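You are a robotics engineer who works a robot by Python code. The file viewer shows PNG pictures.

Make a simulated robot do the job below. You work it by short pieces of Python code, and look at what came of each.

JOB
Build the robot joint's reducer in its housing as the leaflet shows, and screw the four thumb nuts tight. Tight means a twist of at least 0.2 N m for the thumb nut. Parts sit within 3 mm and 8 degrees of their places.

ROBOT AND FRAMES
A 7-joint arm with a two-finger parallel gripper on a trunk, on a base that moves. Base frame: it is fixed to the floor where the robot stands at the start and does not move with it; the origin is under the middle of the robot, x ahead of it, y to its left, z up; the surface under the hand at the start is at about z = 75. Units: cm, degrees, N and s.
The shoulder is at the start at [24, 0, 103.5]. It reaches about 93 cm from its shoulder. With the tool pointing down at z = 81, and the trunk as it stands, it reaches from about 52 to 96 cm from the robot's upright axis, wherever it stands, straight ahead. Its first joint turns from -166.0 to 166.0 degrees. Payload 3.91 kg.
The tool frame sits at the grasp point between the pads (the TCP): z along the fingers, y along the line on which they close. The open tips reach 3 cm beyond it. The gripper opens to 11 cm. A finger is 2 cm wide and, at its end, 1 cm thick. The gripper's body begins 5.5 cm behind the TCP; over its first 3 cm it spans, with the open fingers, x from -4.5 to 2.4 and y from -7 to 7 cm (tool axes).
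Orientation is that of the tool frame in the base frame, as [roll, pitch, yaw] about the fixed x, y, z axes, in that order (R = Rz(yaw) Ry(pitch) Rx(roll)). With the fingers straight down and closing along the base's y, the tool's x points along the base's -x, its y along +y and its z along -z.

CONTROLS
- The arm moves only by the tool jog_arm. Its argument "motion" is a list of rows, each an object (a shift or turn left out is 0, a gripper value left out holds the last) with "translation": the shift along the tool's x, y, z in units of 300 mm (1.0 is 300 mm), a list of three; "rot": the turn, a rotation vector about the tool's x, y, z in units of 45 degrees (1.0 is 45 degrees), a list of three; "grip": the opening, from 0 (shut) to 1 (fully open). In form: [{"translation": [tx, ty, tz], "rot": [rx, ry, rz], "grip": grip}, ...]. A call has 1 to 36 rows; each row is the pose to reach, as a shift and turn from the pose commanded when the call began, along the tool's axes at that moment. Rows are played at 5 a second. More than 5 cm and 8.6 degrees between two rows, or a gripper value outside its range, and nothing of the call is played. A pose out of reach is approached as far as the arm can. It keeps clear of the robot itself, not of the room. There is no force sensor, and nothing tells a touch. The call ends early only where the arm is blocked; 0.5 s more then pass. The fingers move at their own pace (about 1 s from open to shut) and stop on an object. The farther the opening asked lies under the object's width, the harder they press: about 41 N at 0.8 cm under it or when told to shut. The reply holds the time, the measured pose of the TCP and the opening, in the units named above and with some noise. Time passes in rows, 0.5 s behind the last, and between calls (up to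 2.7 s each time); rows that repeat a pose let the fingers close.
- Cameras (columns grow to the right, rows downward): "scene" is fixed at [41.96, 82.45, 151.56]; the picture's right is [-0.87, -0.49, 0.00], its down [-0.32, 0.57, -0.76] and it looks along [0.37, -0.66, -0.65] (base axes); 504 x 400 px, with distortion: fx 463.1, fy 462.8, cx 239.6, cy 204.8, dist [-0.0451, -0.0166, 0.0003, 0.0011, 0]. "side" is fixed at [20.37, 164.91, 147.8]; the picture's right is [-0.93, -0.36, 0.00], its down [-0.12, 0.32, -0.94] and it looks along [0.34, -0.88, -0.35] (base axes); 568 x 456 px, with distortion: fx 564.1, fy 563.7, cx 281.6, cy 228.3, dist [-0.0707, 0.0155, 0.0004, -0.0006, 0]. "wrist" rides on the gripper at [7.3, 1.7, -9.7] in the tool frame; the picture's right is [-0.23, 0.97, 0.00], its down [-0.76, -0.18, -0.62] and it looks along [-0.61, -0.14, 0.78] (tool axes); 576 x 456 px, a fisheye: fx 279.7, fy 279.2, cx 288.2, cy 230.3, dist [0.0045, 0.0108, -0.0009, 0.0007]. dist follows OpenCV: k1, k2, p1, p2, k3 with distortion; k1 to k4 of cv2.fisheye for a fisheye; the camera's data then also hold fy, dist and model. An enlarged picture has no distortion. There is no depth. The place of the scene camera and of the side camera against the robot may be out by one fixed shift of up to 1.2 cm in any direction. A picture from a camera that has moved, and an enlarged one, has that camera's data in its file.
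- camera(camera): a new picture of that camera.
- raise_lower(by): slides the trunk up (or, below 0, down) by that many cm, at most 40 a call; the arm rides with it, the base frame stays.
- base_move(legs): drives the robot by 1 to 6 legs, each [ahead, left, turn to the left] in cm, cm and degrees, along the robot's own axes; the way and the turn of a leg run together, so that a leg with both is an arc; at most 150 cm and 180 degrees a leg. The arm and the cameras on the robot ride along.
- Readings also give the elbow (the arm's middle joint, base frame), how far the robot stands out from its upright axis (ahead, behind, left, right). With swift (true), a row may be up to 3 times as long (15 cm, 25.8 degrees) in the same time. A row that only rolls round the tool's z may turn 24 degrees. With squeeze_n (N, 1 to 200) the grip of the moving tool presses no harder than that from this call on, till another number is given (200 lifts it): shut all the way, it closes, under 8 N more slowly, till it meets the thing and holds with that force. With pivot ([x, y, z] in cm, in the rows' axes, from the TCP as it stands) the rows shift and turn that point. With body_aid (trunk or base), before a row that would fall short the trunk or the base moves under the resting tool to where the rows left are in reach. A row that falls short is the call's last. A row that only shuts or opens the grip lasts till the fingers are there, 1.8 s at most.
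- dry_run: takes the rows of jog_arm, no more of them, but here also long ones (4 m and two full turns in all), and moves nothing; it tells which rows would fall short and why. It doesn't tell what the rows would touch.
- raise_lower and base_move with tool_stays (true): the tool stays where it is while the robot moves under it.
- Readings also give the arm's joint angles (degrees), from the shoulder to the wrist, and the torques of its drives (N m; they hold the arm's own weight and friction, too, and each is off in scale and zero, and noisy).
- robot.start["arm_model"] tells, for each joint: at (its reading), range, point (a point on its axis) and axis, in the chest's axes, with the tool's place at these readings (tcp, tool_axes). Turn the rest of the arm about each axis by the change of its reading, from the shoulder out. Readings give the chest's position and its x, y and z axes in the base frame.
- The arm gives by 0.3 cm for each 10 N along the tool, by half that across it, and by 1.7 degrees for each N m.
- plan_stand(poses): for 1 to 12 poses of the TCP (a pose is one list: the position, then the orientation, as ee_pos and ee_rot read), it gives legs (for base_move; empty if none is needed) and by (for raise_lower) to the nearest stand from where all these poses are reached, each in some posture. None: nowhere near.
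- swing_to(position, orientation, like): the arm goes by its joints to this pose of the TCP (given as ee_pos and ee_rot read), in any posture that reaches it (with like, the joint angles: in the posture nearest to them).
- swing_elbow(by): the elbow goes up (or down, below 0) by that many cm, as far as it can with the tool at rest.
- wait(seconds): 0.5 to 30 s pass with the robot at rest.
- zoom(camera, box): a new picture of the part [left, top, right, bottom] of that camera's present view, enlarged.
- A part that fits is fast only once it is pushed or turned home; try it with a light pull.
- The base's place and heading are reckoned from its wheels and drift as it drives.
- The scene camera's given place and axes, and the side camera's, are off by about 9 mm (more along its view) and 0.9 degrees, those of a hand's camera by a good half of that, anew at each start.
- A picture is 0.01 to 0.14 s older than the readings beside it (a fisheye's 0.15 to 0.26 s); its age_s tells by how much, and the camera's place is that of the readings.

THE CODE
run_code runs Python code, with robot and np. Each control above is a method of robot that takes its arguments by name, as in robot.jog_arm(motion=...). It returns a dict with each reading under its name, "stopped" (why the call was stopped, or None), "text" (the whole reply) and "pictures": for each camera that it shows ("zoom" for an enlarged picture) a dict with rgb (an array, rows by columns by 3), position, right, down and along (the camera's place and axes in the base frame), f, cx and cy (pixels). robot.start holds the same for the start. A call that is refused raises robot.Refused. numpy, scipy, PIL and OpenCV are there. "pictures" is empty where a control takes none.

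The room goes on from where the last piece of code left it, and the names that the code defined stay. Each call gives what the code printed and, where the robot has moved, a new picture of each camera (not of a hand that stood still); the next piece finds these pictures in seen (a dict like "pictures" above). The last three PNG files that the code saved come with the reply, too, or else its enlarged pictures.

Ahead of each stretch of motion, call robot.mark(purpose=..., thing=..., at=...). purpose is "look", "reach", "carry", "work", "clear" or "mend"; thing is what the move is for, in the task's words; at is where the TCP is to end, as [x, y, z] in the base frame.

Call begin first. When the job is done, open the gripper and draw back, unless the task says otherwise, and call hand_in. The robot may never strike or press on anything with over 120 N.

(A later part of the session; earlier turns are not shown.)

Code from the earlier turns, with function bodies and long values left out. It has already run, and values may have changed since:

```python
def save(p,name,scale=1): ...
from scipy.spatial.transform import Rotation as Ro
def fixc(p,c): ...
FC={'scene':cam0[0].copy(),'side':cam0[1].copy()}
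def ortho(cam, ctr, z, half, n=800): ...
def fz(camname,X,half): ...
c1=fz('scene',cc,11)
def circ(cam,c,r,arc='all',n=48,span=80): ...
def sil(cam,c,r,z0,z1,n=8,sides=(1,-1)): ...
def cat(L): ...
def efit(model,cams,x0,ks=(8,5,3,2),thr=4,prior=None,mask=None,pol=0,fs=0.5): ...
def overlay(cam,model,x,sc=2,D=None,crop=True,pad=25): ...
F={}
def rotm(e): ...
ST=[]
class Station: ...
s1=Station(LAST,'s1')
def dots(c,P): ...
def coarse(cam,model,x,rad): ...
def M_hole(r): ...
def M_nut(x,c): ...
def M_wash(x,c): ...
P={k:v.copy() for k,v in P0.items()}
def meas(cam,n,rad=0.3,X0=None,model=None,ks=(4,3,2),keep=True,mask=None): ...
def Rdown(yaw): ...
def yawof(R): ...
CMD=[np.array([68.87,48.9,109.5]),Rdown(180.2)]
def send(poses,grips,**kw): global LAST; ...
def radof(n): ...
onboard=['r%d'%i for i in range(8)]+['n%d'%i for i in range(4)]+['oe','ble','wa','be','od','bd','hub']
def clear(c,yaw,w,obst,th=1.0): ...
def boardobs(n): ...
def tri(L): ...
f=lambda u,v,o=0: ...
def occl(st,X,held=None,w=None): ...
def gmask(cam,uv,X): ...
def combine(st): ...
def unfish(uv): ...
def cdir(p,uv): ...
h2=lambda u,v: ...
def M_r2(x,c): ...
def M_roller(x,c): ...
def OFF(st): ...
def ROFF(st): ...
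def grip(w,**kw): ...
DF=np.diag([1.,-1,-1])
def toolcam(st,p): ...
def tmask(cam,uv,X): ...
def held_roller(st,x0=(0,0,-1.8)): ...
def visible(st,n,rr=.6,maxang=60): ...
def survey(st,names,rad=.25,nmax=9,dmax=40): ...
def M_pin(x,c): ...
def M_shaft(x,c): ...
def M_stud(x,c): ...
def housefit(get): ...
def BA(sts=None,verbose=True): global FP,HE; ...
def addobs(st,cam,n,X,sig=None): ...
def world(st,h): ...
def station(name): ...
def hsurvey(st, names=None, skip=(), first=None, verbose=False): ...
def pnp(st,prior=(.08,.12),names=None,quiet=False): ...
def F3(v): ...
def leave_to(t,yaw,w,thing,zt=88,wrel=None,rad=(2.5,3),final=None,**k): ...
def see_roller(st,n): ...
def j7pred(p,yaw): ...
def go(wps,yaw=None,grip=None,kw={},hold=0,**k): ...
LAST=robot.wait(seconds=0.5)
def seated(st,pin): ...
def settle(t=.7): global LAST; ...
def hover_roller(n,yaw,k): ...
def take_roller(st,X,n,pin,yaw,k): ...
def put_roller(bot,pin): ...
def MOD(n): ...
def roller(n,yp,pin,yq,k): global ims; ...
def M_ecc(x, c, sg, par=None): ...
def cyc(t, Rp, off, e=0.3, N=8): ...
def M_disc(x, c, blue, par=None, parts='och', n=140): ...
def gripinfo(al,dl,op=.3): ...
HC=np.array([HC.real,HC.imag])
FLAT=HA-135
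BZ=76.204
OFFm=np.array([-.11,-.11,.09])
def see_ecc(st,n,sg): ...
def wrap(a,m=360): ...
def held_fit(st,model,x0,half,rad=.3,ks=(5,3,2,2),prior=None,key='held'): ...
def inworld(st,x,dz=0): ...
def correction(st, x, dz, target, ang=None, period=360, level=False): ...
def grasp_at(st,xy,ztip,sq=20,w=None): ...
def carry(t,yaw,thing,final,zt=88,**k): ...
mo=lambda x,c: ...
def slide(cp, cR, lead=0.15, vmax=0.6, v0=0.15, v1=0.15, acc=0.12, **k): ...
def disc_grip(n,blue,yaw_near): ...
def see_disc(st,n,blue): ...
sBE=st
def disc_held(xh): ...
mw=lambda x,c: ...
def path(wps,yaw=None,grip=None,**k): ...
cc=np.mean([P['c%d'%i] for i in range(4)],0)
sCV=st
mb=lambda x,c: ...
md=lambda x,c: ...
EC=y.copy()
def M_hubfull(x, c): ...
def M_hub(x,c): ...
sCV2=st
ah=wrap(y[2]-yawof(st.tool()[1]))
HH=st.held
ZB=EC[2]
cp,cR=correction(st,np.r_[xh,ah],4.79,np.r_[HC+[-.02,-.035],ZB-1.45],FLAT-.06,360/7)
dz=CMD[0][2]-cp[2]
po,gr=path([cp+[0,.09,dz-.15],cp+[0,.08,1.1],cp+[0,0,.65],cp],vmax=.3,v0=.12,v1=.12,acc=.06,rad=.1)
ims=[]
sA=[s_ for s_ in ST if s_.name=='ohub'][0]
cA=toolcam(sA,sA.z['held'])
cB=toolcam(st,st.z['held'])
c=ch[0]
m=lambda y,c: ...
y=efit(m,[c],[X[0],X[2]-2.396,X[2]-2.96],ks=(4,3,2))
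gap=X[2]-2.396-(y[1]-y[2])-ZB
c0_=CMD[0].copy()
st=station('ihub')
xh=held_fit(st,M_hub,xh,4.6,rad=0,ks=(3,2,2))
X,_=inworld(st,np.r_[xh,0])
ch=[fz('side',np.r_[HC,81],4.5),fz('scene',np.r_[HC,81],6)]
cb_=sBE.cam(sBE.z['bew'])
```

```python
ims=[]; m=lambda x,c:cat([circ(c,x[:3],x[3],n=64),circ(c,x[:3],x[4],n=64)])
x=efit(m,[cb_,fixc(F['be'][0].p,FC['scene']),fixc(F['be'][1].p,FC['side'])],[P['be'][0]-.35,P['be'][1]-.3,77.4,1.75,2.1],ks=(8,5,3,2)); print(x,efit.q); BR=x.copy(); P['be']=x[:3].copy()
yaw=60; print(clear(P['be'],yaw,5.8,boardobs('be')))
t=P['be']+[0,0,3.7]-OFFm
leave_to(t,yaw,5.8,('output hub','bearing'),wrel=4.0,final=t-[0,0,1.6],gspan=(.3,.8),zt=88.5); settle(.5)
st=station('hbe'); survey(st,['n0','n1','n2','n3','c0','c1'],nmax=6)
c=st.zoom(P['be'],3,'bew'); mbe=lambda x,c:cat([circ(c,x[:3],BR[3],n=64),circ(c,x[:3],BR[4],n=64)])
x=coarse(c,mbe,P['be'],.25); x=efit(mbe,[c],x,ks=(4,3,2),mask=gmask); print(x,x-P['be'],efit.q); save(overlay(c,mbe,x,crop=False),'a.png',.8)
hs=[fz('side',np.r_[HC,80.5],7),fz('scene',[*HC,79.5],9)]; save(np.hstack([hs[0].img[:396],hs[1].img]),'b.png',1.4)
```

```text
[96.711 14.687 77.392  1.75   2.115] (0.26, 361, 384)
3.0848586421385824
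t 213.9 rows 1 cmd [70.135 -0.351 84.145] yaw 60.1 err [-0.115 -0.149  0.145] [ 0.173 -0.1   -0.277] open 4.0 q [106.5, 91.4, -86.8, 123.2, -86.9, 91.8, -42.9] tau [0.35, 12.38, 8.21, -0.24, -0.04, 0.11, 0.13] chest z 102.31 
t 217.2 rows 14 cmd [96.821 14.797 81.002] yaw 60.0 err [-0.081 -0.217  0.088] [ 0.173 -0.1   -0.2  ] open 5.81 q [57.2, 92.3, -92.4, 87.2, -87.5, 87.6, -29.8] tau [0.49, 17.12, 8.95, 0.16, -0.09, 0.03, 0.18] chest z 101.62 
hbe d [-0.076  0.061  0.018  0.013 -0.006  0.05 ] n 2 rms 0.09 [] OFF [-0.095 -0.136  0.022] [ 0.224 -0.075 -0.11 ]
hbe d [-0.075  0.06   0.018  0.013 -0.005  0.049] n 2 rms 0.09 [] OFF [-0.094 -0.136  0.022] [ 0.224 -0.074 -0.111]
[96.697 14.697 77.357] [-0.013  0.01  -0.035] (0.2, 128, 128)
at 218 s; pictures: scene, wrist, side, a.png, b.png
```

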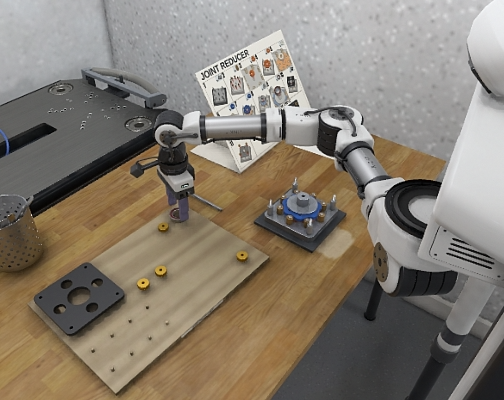

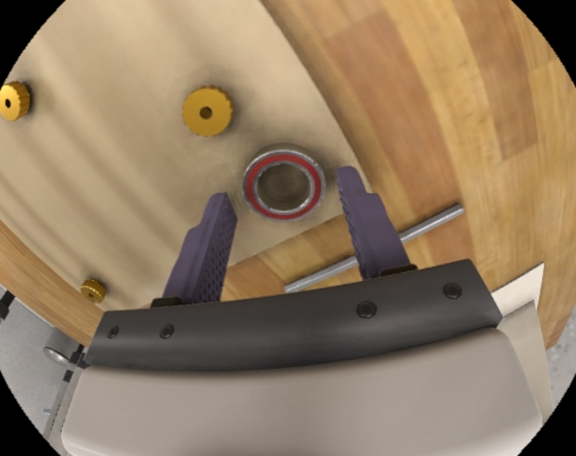

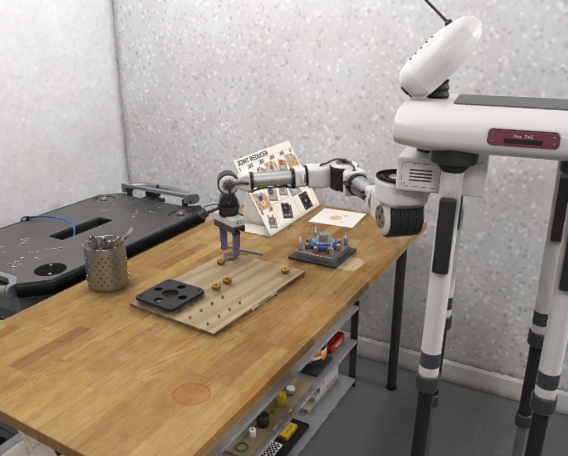

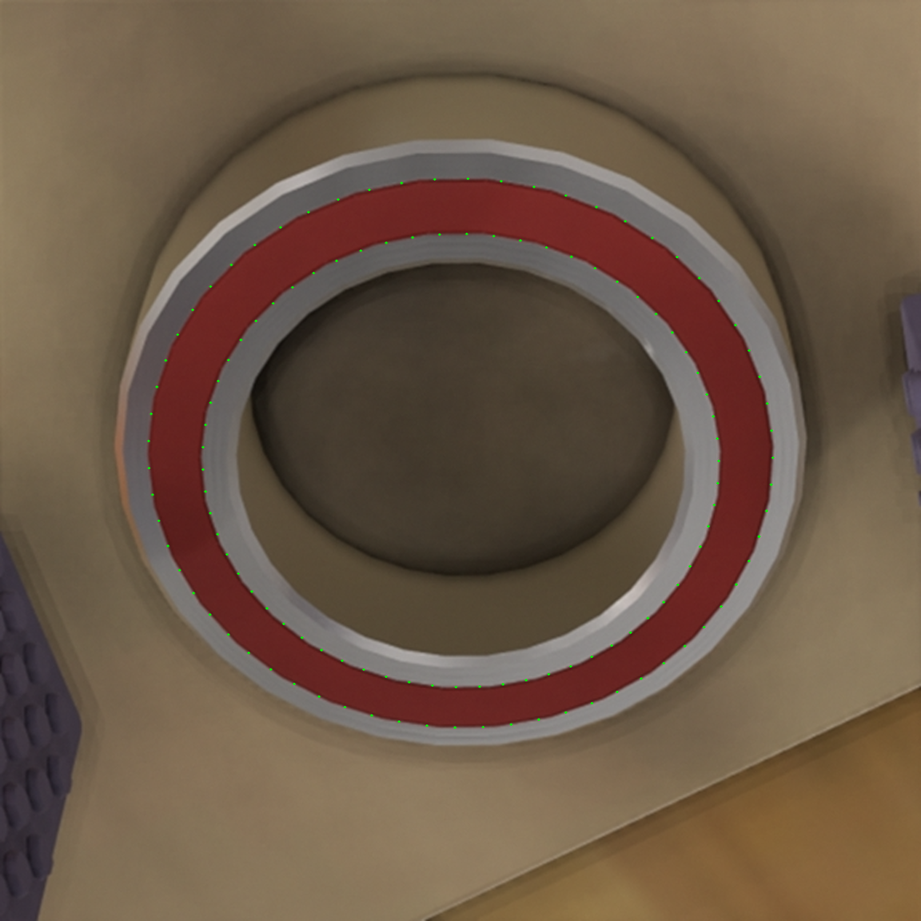

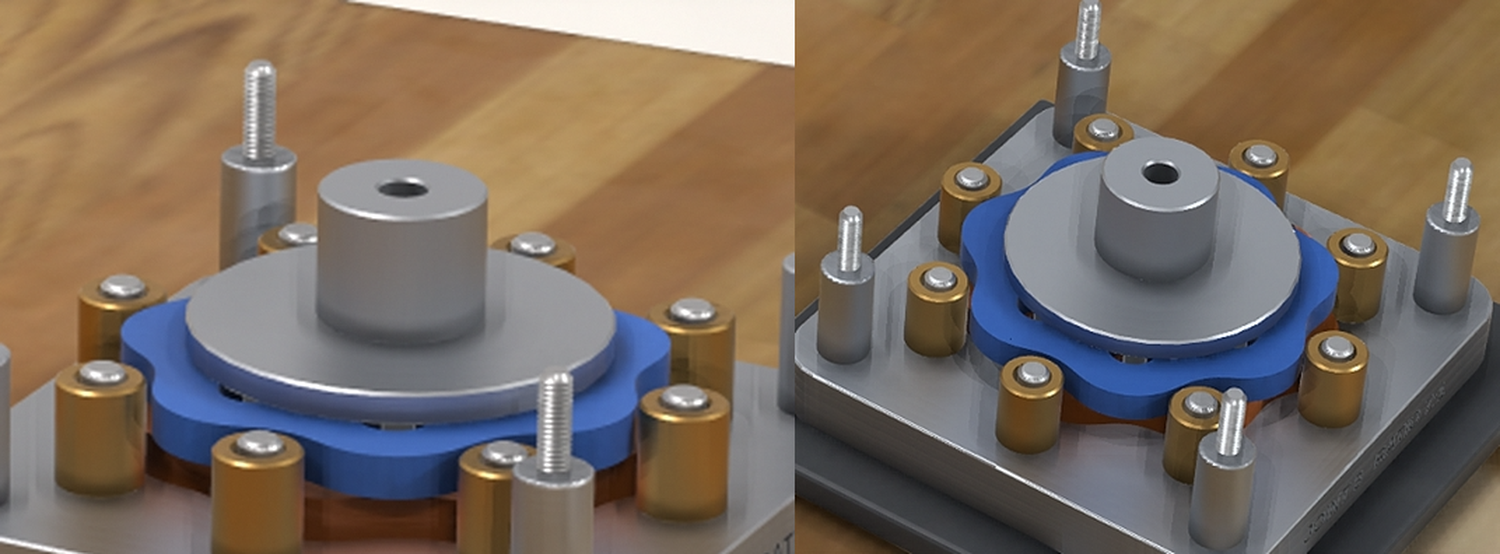

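```python
ims=[]; DB=x[2]-BZ; grasp_at(st,x[:2]-.3*(OFFm[:2]-OFF(st)[:2]),BZ+.3,sq=20); onboard.remove('be')
st=station('g'); ST.remove(st); xh=held_fit(st,mbe,[0,0,-2.15],3); assert 4.4<LAST['opening']<4.75
HT=ZB+3.0; tgt=np.r_[HC,HT+.3]; t=tgt-Rdown(yaw)@DF@(xh[:3]-[0,0,DB])-OFFm
carry(t,yaw,'bearing',t-[0,0,2.7],zt=89.3)
st=station('obe'); xh=held_fit(st,mbe,xh,3,rad=0); st.held=[([-2.2,-2.2,2.1],[2.2,2.2,3.3])]; hsurvey(st,skip=['sh'])
c=st.zoom(np.r_[HC,ZB+1],4.8,'hubw'); m=lambda x,c:cat([circ(c,[x[0],x[1],x[2]-2.396],3.721,(-100,100),n=120),circ(c,x[:3],.494,n=32)]); xu=efit(m,[c],np.r_[HC+[.02,-.03],HT],ks=(4,3,2),prior=[1,1,.02]); print('hub',xu-np.r_[HC,HT],efit.q)
cp,cR=correction(st,xh,DB,xu); save(overlay(c,m,xu,crop=False),'b.png',.8)
```

```text
down [-0.025  0.029 -1.52 ]
t 219.8 rows 5 cmd [96.796 14.826 79.482] yaw 60.0 err [-0.156 -0.226  0.108] [ 0.26 -0.15 -0.1 ] open 4.62 q [57.3, 91.2, -93.5, 87.5, -88.6, 86.4, -29.6] tau [0.19, 17.26, 9.02, 0.43, -0.09, 0.06, 0.19] chest z 101.62 
held [ 0.061  0.004 -2.14 ] (0.18, 128, 128)
t 223.0 rows 14 cmd [70.194 -0.27  86.439] yaw 60.0 err [-0.104 -0.12   0.091] [-0.087  0.05  -0.1  ] open 4.59 q [106.2, 94.1, -83.8, 122.8, -83.3, 93.0, -42.7] tau [0.11, 12.6, 8.69, -0.23, -0.1, 0.05, 0.19] chest z 101.61 
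held [ 0.058  0.005 -2.145] (0.21, 128, 128)
obe d [ 0.007  0.02  -0.11   0.02  -0.028 -0.003] n 9 rms 0.24 [] OFF [-0.048 -0.045 -0.006] [-0.093  0.008 -0.078]
hub [0.117 0.074 0.218] (0.31, 83, 98)
off target [-0.058 -0.016 -0.019] angle None tilt [-0.009 -0.093]
at 224 s; pictures: scene, wrist, side, b.png
```

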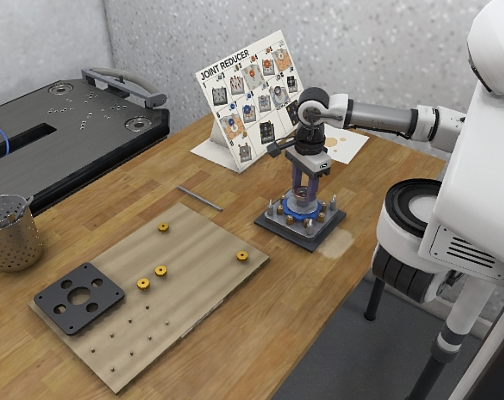

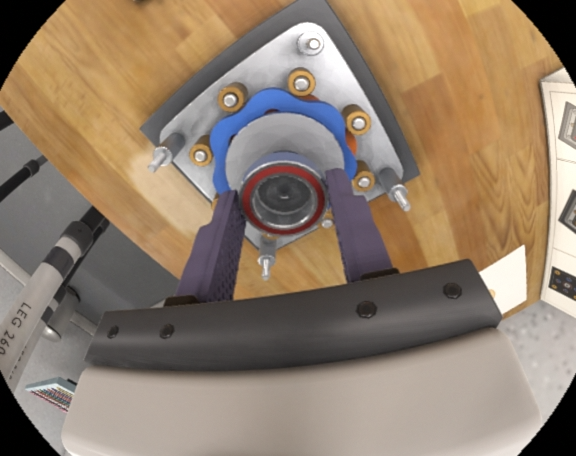

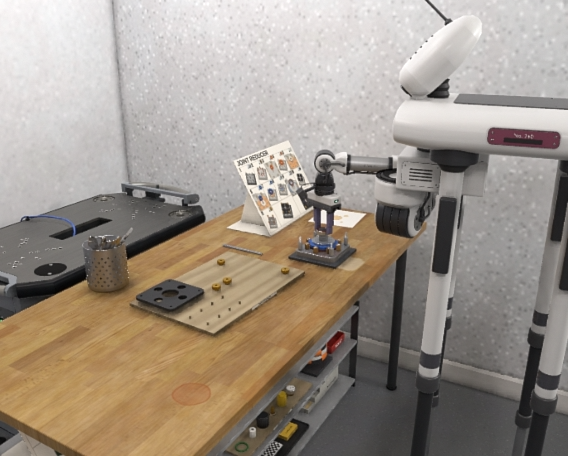

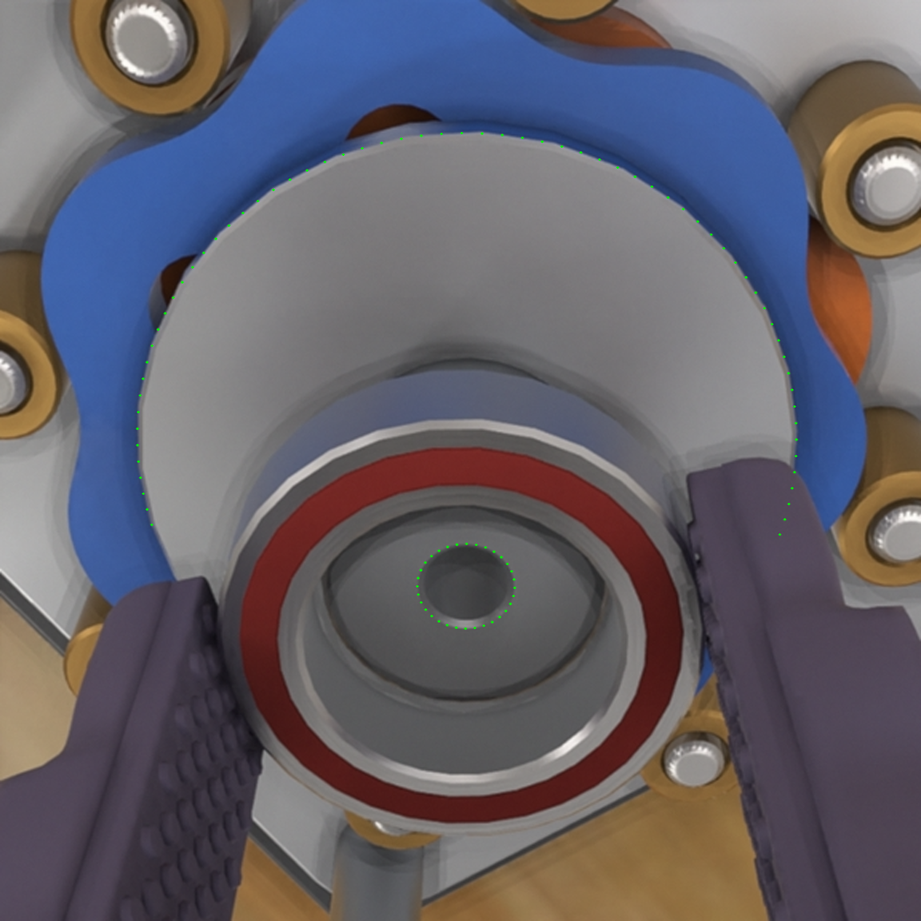

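```python
m=lambda x,c:cat([circ(c,[x[0],x[1],x[2]-2.456],3.782,(-100,100),n=120),circ(c,x[:3],.494,n=32)]); xu=efit(m,[c],np.r_[HC+[.04,-.03],HT],ks=(3,2,2),prior=[1,1,.02]); print('hub',xu-np.r_[HC,HT],efit.q)
assert abs(xu[2]-HT)<.1
cp,cR=correction(st,xh,DB,np.r_[xu[:2]+[-.02,.015],HT+.1]); send([(cp,cR)],[None]); settle(.5)
st=station('obe2'); xh=held_fit(st,mbe,xh,3,rad=0); st.held=[([-2.2,-2.2,2.1],[2.2,2.2,3.3])]; hsurvey(st,skip=['sh']); correction(st,xh,DB,xu); save(st.z['held'],'b.png'); print(LAST['joint torques'])
```

```text
hub [ 0.026 -0.019  0.008] (0.2, 83, 98)
off target [0.053 0.062 0.099] angle None tilt [-0.009 -0.093]
t 224.1 rows 1 cmd [70.142 -0.332 86.34 ] yaw 60.0 err [-0.142 -0.198  0.08 ] [-0.087  0.05  -0.1  ] open 4.59 q [106.3, 94.1, -83.8, 122.7, -83.3, 93.1, -42.9] tau [0.39, 12.23, 8.62, -0.67, -0.01, 0.08, 0.11] chest z 101.61 
held [ 0.062  0.003 -2.133] (0.2, 128, 128)
obe2 d [ 0.038  0.032 -0.056 -0.032 -0.011 -0.049] n 9 rms 0.20 [] OFF [-0.031 -0.13   0.071] [-0.062 -0.006 -0.098]
off target [ 0.002 -0.066  0.181] angle None tilt [ 0.006 -0.062]
[0.11, 12.82, 8.91, -0.67, -0.03, 0.07, 0.15]
at 225 s; pictures: scene, wrist, side, b.png
```

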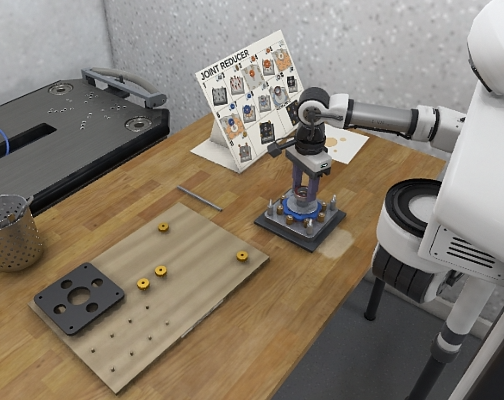

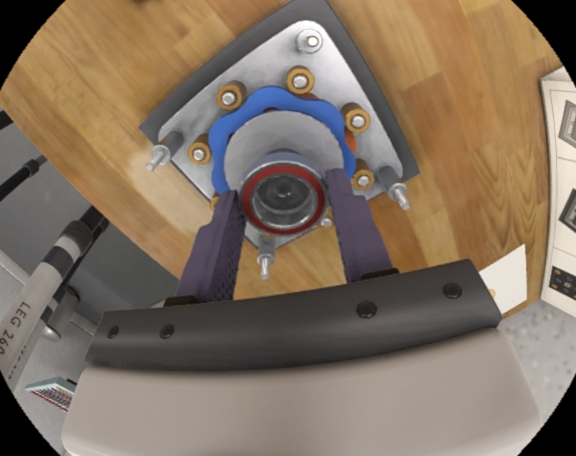

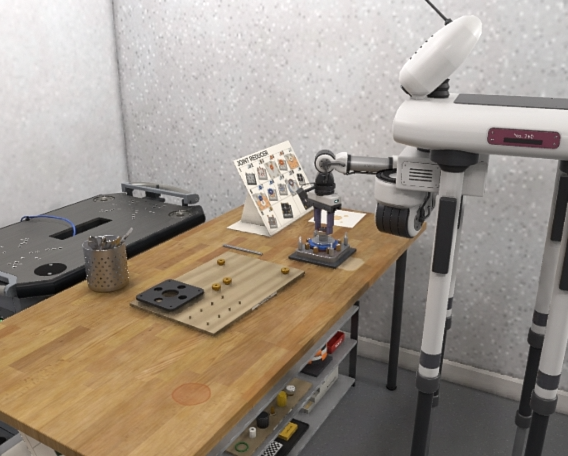

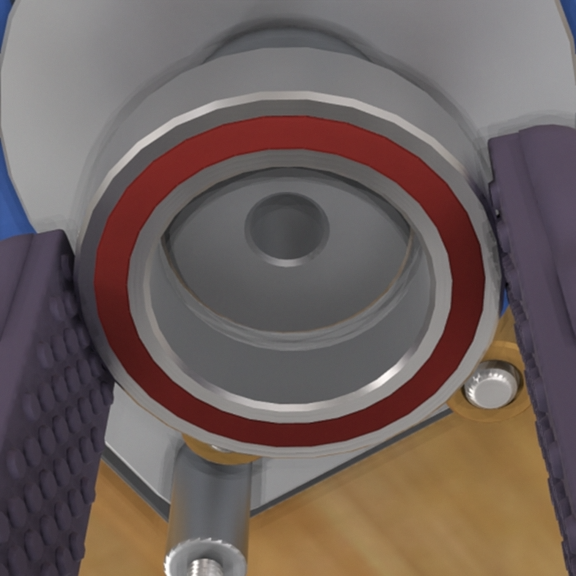

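```python
c0_=CMD[0].copy(); tau0=LAST['joint torques'][2]
send([(c0_+[-.01,.045,-z_],CMD[1]) for z_ in(.08,.22,.42,.7)],[None]*4)
print('load N',(tau0-LAST['joint torques'][2])/.36)
if tau0-LAST['joint torques'][2]<2:
    slide(c0_+[-.02,.04,-2.58],CMD[1],vmax=.45,v0=.25,acc=.08,v1=.12); settle(.5)
st=station('ibe'); xh=held_fit(st,mbe,xh,3,rad=0); st.held=[([-2.2,-2.2,2.1],[2.2,2.2,3.3])]; hsurvey(st,skip=['sh']); correction(st,xh,DB,xu-[0,0,2.396]); save(st.z['held'],'b.png'); print(LAST['joint torques'])
cv=[sCV2.cam(sCV2.z['coverw']),sCV.cam(sCV.z['coverw']),s1.cam(s1.z['cover']),fixc(c1.p,FC['scene'])]
def M_coverfull(x,c):
    # x,y,z,angle of a window, corner radius, corner hole r, window circle R, window r, bore r
    L=[circ(c,x[:3],x[8],n=64)]
    for k in range(4):
        a=np.radians(x[3]+90*k); L.append(circ(c,[x[0]+x[6]*np.cos(a),x[1]+x[6]*np.sin(a),x[2]],x[7],n=40)); a+=np.pi/4; L.append(circ(c,[x[0]+x[4]*np.cos(a),x[1]+x[4]*np.sin(a),x[2]],x[5],n=20))
    return cat(L)
CV=efit(M_coverfull,[cv[0],cv[1],cv[3]],[*cc,-11.8,7.92,.34,4.58,1.25,2.39],ks=(6,4,3,2)); print(CV,efit.q); save(overlay(cv[0],M_coverfull,CV,crop=False),'a.png',.8)
```

```text
t 225.7 rows 4 cmd [70.132 -0.287 85.64 ] yaw 60.0 err [-0.112 -0.203  0.04 ] [-0.087  0.05  -0.1  ] open 4.59 q [106.4, 93.6, -84.7, 123.0, -84.3, 92.5, -42.8] tau [0.62, 12.21, 8.62, -0.15, -0.09, 0.01, 0.13] chest z 101.61 
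load N 0.8055555555555581
t 227.5 rows 7 cmd [70.122 -0.292 83.76 ] yaw 60.0 err [-0.092 -0.208  0.21 ] [-0.087  0.05  -0.1  ] open 4.59 q [106.4, 92.4, -87.0, 123.2, -86.4, 91.2, -42.9] tau [0.17, 12.77, 7.92, -0.73, -0.35, 0.19, 0.14] chest z 101.62 
held [ 0.044  0.007 -2.16 ] (0.22, 91, 128)
ibe d [-0.014  0.112 -0.08   0.021 -0.013  0.041] n 9 rms 0.22 [] OFF [-0.043 -0.154  0.101] [-0.044  0.005 -0.079]
off target [-0.043 -0.063 -0.   ] angle None tilt [-0.005 -0.044]
[0.69, 12.77, 8.08, -0.67, -0.42, 0.12, 0.14]
[ 99.597  46.573  77.913 -11.735   7.91    0.335   4.591   1.24    2.387] (0.16, 828, 912)
at 228 s; pictures: scene, wrist, side, b.png, a.png
```

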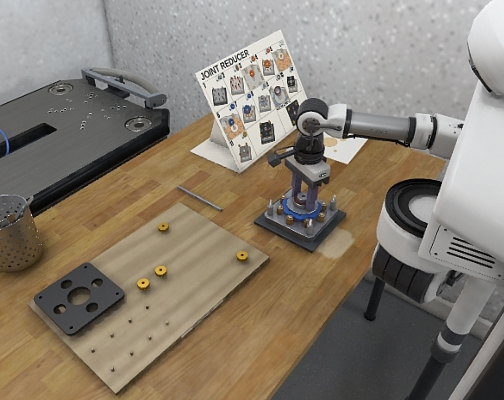

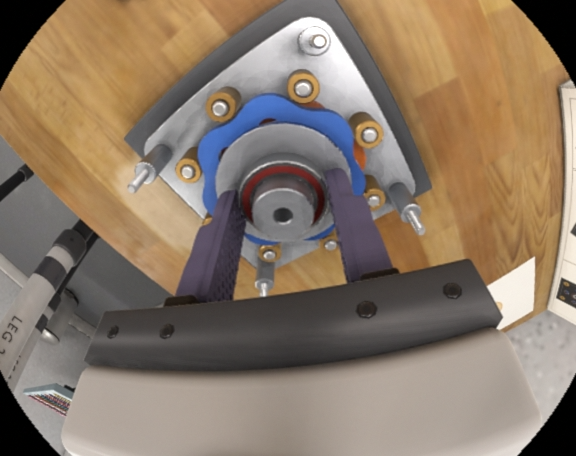

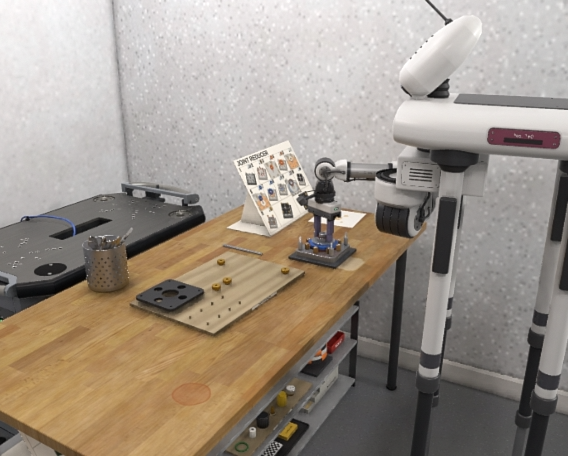

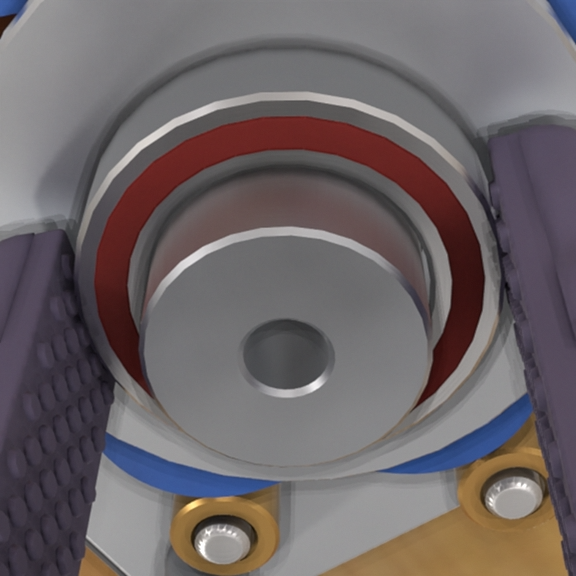

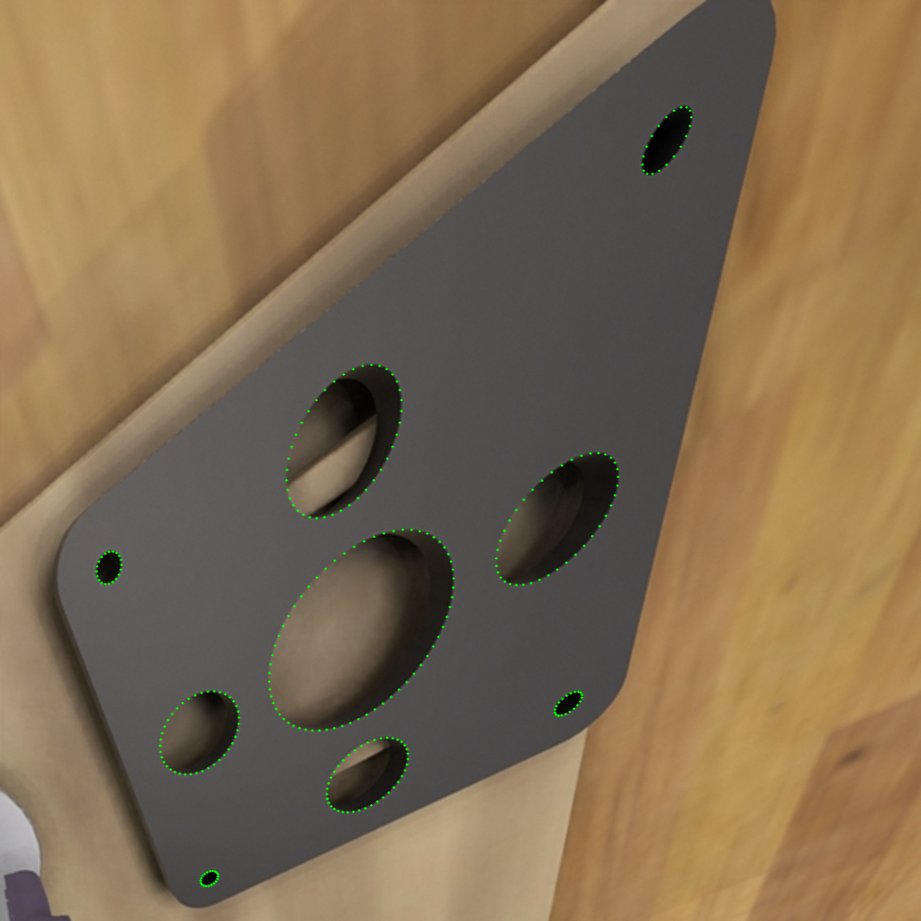

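```python
yaw=CV[3]+90; t=CV[:3]+[0,0,3.45]-OFFm; ims=[]
leave_to(t,yaw,8.2,('bearing','cover'),wrel=5.7,final=t-[0,0,1.2],gspan=(.3,.8),zt=88.5); settle(.6)
def M_cover(x,c): return M_coverfull(np.r_[x[:4],CV[4:]],c)
st=station('hcv'); survey(st,['n0','n1','n2','n3','c0','c1','c2','c3'],nmax=6)
c=st.zoom(CV[:3],8.5,'coverw'); x=efit(M_cover,[c],CV[:4],ks=(4,3,2),mask=gmask); print(x-CV[:4],efit.q); save(overlay(c,M_cover,x,crop=False),'a.png',.9)
p_,R_=st.tool(); print('hand - cover',R_.T@(p_-x[:3]),yawof(R_)-x[3]-90,'tilt',np.degrees(R_[:2,2]),LAST['opening'])
hs=[fz('side',CV[:3]+[0,0,1],6.5),fz('scene',[*HC,79.5],9)]; save(np.hstack([hs[0].img[:396],hs[1].img]),'b.png',1.4)
```

```text
t 228.7 rows 1 cmd [70.122 -0.292 83.76 ] yaw 60.0 err [-0.132 -0.398  0.08 ] [-0.087  0.05  -0.1  ] open 5.7 q [106.6, 92.3, -87.1, 123.3, -86.5, 91.2, -43.0] tau [0.19, 12.41, 8.42, 0.32, -0.01, 0.13, 0.17] chest z 101.61 
t 233.0 rows 20 cmd [99.707 46.683 81.273] yaw 78.3 err [-0.147 -0.183 -0.053] [ 0.139  0.175 -0.265] open 8.2 q [19.9, 93.4, -94.0, 75.2, -85.5, 87.1, -22.7] tau [0.52, 18.39, 8.57, 0.03, -0.11, 0.04, 0.2] chest z 101.46 
hcv d [-0.048  0.051  0.031 -0.012  0.017 -0.042] n 3 rms 0.17 [] OFF [-0.105 -0.121  0.011] [ 0.063  0.162 -0.268]
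hcv d [-0.048  0.05   0.029 -0.016  0.019 -0.043] n 3 rms 0.17 [] OFF [-0.105 -0.122  0.009] [ 0.059  0.164 -0.27 ]
[-0.006  0.001 -0.016 -0.005] (0.1, 239, 304)
hand - cover [-0.009  0.003 -3.385] -0.26480429702002084 tilt [-0.164  0.06 ] 8.2
at 234 s; pictures: scene, wrist, side, a.png, b.png
```

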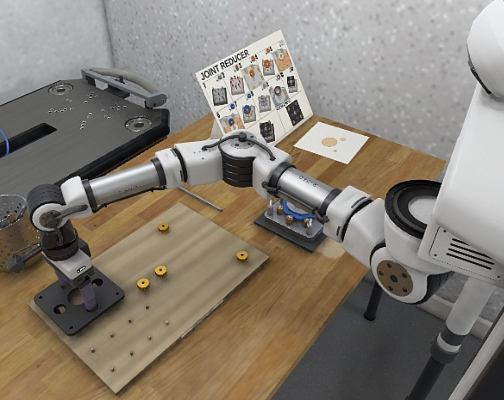

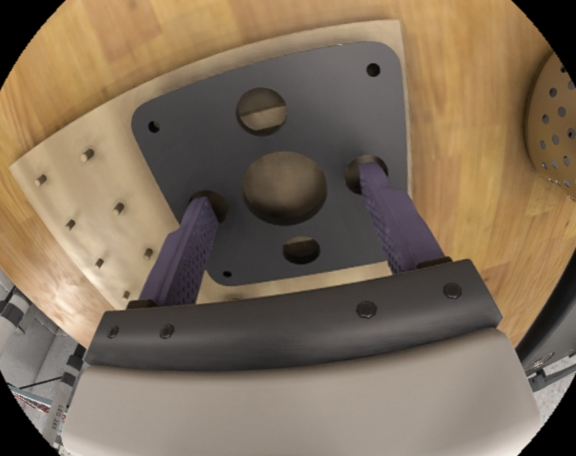

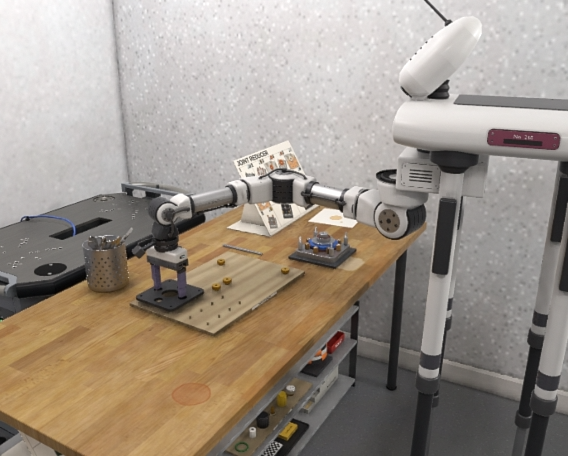

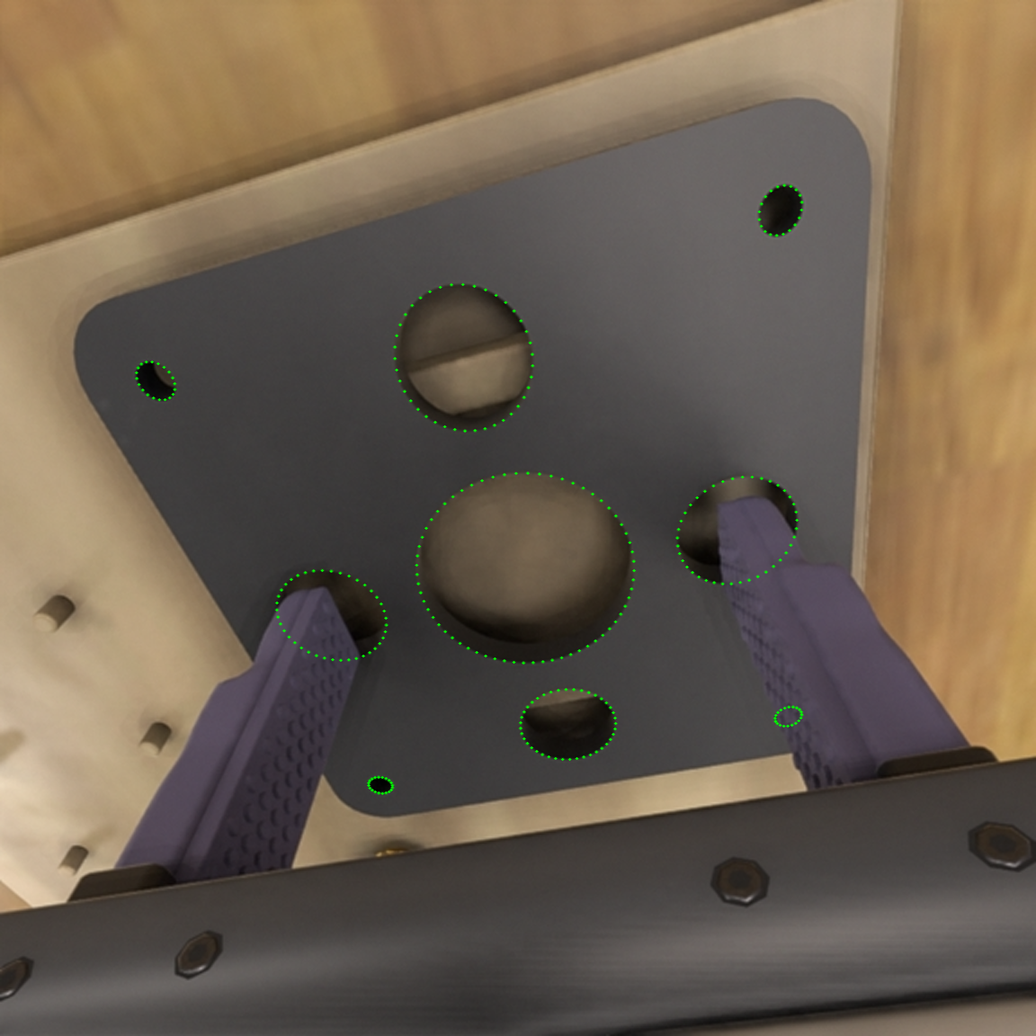

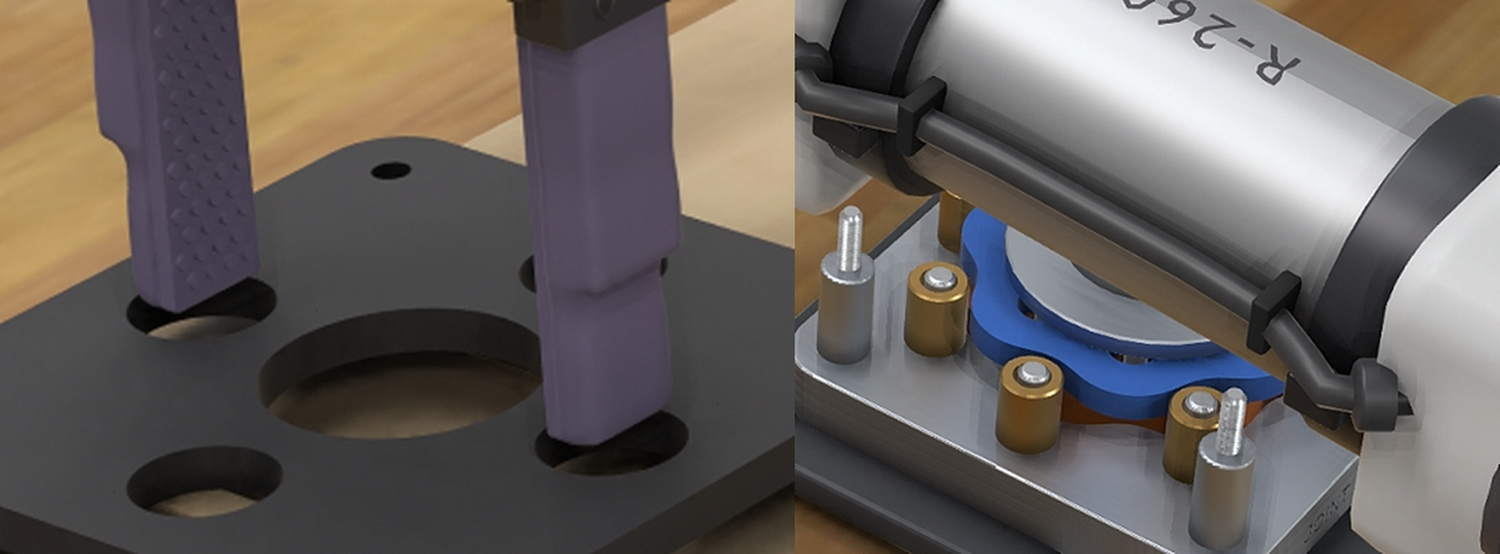

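```python
tau0=LAST['joint torques']; cR=Ro.from_euler('z',.15,degrees=True).as_matrix()@CMD[1]
slide(CMD[0]+[0,0,-1.2],cR,vmax=.35,v0=.15,acc=.08,v1=.15)
print('load',(tau0[2]-LAST['joint torques'][2])/.36)
if tau0[2]-LAST['joint torques'][2]<2:
    grip(0,squeeze_n=40)
ims=[]; st=station('gcv'); xh=held_fit(st,M_cover,[0,0,-2.2,-90],8.5,rad=.2,ks=(4,3,2)); save(ims[-1],'a.png',.8); print(LAST['joint torques'])
save(fz('side',CV[:3]+[0,0,1],6.5).img,'b.png',1.4)
```

```text
t 234.8 rows 5 cmd [99.707 46.683 80.073] yaw 78.4 err [-0.097 -0.253  0.087] [0.02  0.098 0.085] open 8.2 q [20.1, 92.6, -94.7, 75.4, -86.2, 86.2, -23.2] tau [0.37, 18.7, 8.79, -0.16, -0.05, 0.05, 0.11] chest z 101.46 
load 0.0
t 235.9 rows 1 cmd [99.707 46.683 80.073] yaw 78.4 err [-0.087 -0.253  0.097] [ 0.     0.    -0.015] open 7.6 q [20.1, 92.6, -94.7, 75.5, -86.2, 86.2, -23.1] tau [0.15, 18.6, 8.58, -0.24, -0.04, 0.14, 0.15] chest z 101.46 
held [  0.031   0.01   -2.269 -90.128] (0.12, 230, 304)
[0.15, 18.6, 8.58, -0.24, -0.04, 0.14, 0.15]
at 236 s; pictures: scene, wrist, side, a.png, b.png
```

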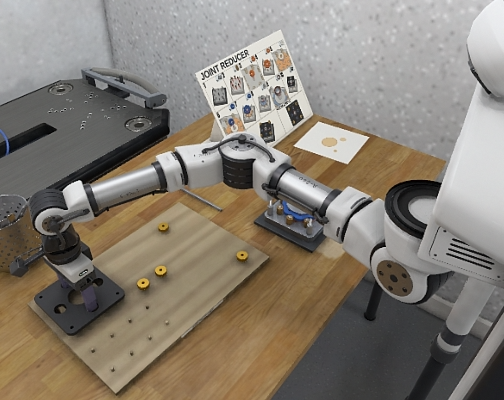

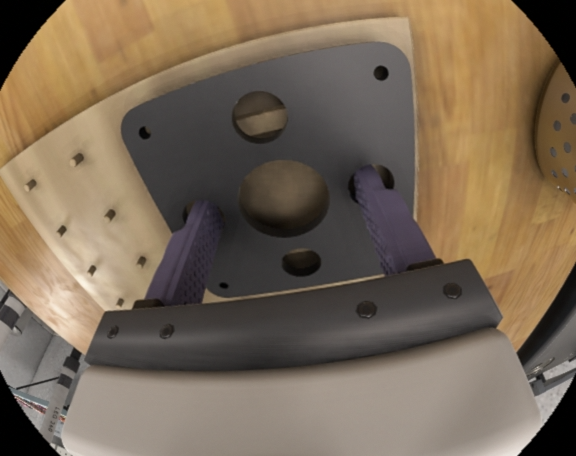

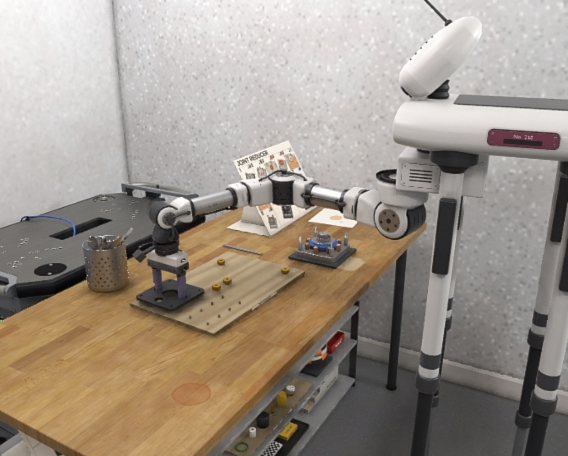

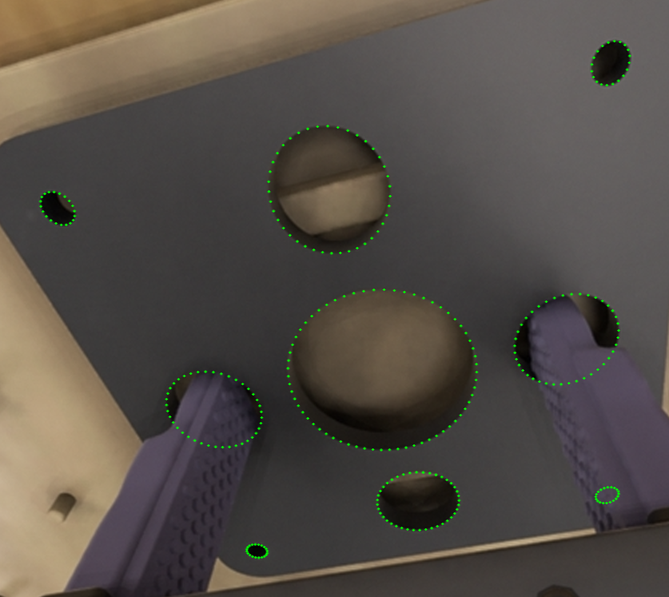

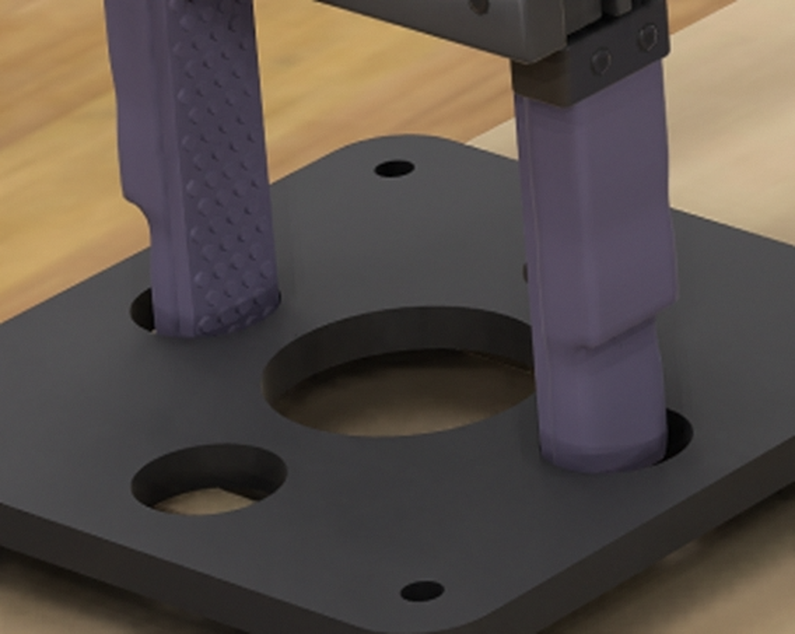

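```python
yaw=wrap(FLAT+90-xh[3]); yaw=80+wrap(yaw-80,90); tgt=np.r_[HC,P['Sa'][2]+.55]; t=tgt-Rdown(yaw)@DF@(xh[:3]-[0,0,.8])-np.array([-.07,-.12,0]); print(yaw,t)
robot.mark(purpose='carry',thing='cover',at=F3(t-[0,0,2.35]))
go([[CMD[0][0],CMD[0][1],88.5],[t[0],t[1],89.3],t],yaw=yaw,rad=[4,2.3],v0=.4,v1=.15,acc=.5,vmax=3.5); settle(.8)
ims=[]; st=station('ocv'); xh=held_fit(st,M_cover,xh,8.5,rad=0,ks=(4,3,2)); correction(st,xh,.8,tgt,FLAT,90); print(LAST['joint torques'])
save(st.zoom(np.r_[HC,82],11).img,'a.png',1.8)
hs=[fz('side',np.r_[HC,82],9),fz('scene',[*HC,82],11)]; save(np.hstack([hs[0].img[:396],hs[1].img]),'b.png',1.6)
```

```text
81.39493432943829 [70.186 -0.238 86.088]
t 241.2 rows 25 cmd [70.186 -0.238 86.088] yaw 81.4 err [-0.176 -0.092  0.082] [ 0.015  0.099 -0.295] open 7.56 q [106.1, 92.3, -82.6, 122.9, -84.0, 95.0, -63.8] tau [-0.41, 12.2, 8.74, -0.69, -0.1, 0.04, 0.19] chest z 101.38 
held [  0.026   0.011  -2.268 -90.13 ] (0.19, 211, 304)
off target [0.022 0.056 0.098] angle -0.27 tilt [-0.101  0.066]
[0.29, 13.07, 9.14, -0.41, -0.01, 0.11, 0.14]
at 242 s; pictures: scene, wrist, side, a.png, b.png
```

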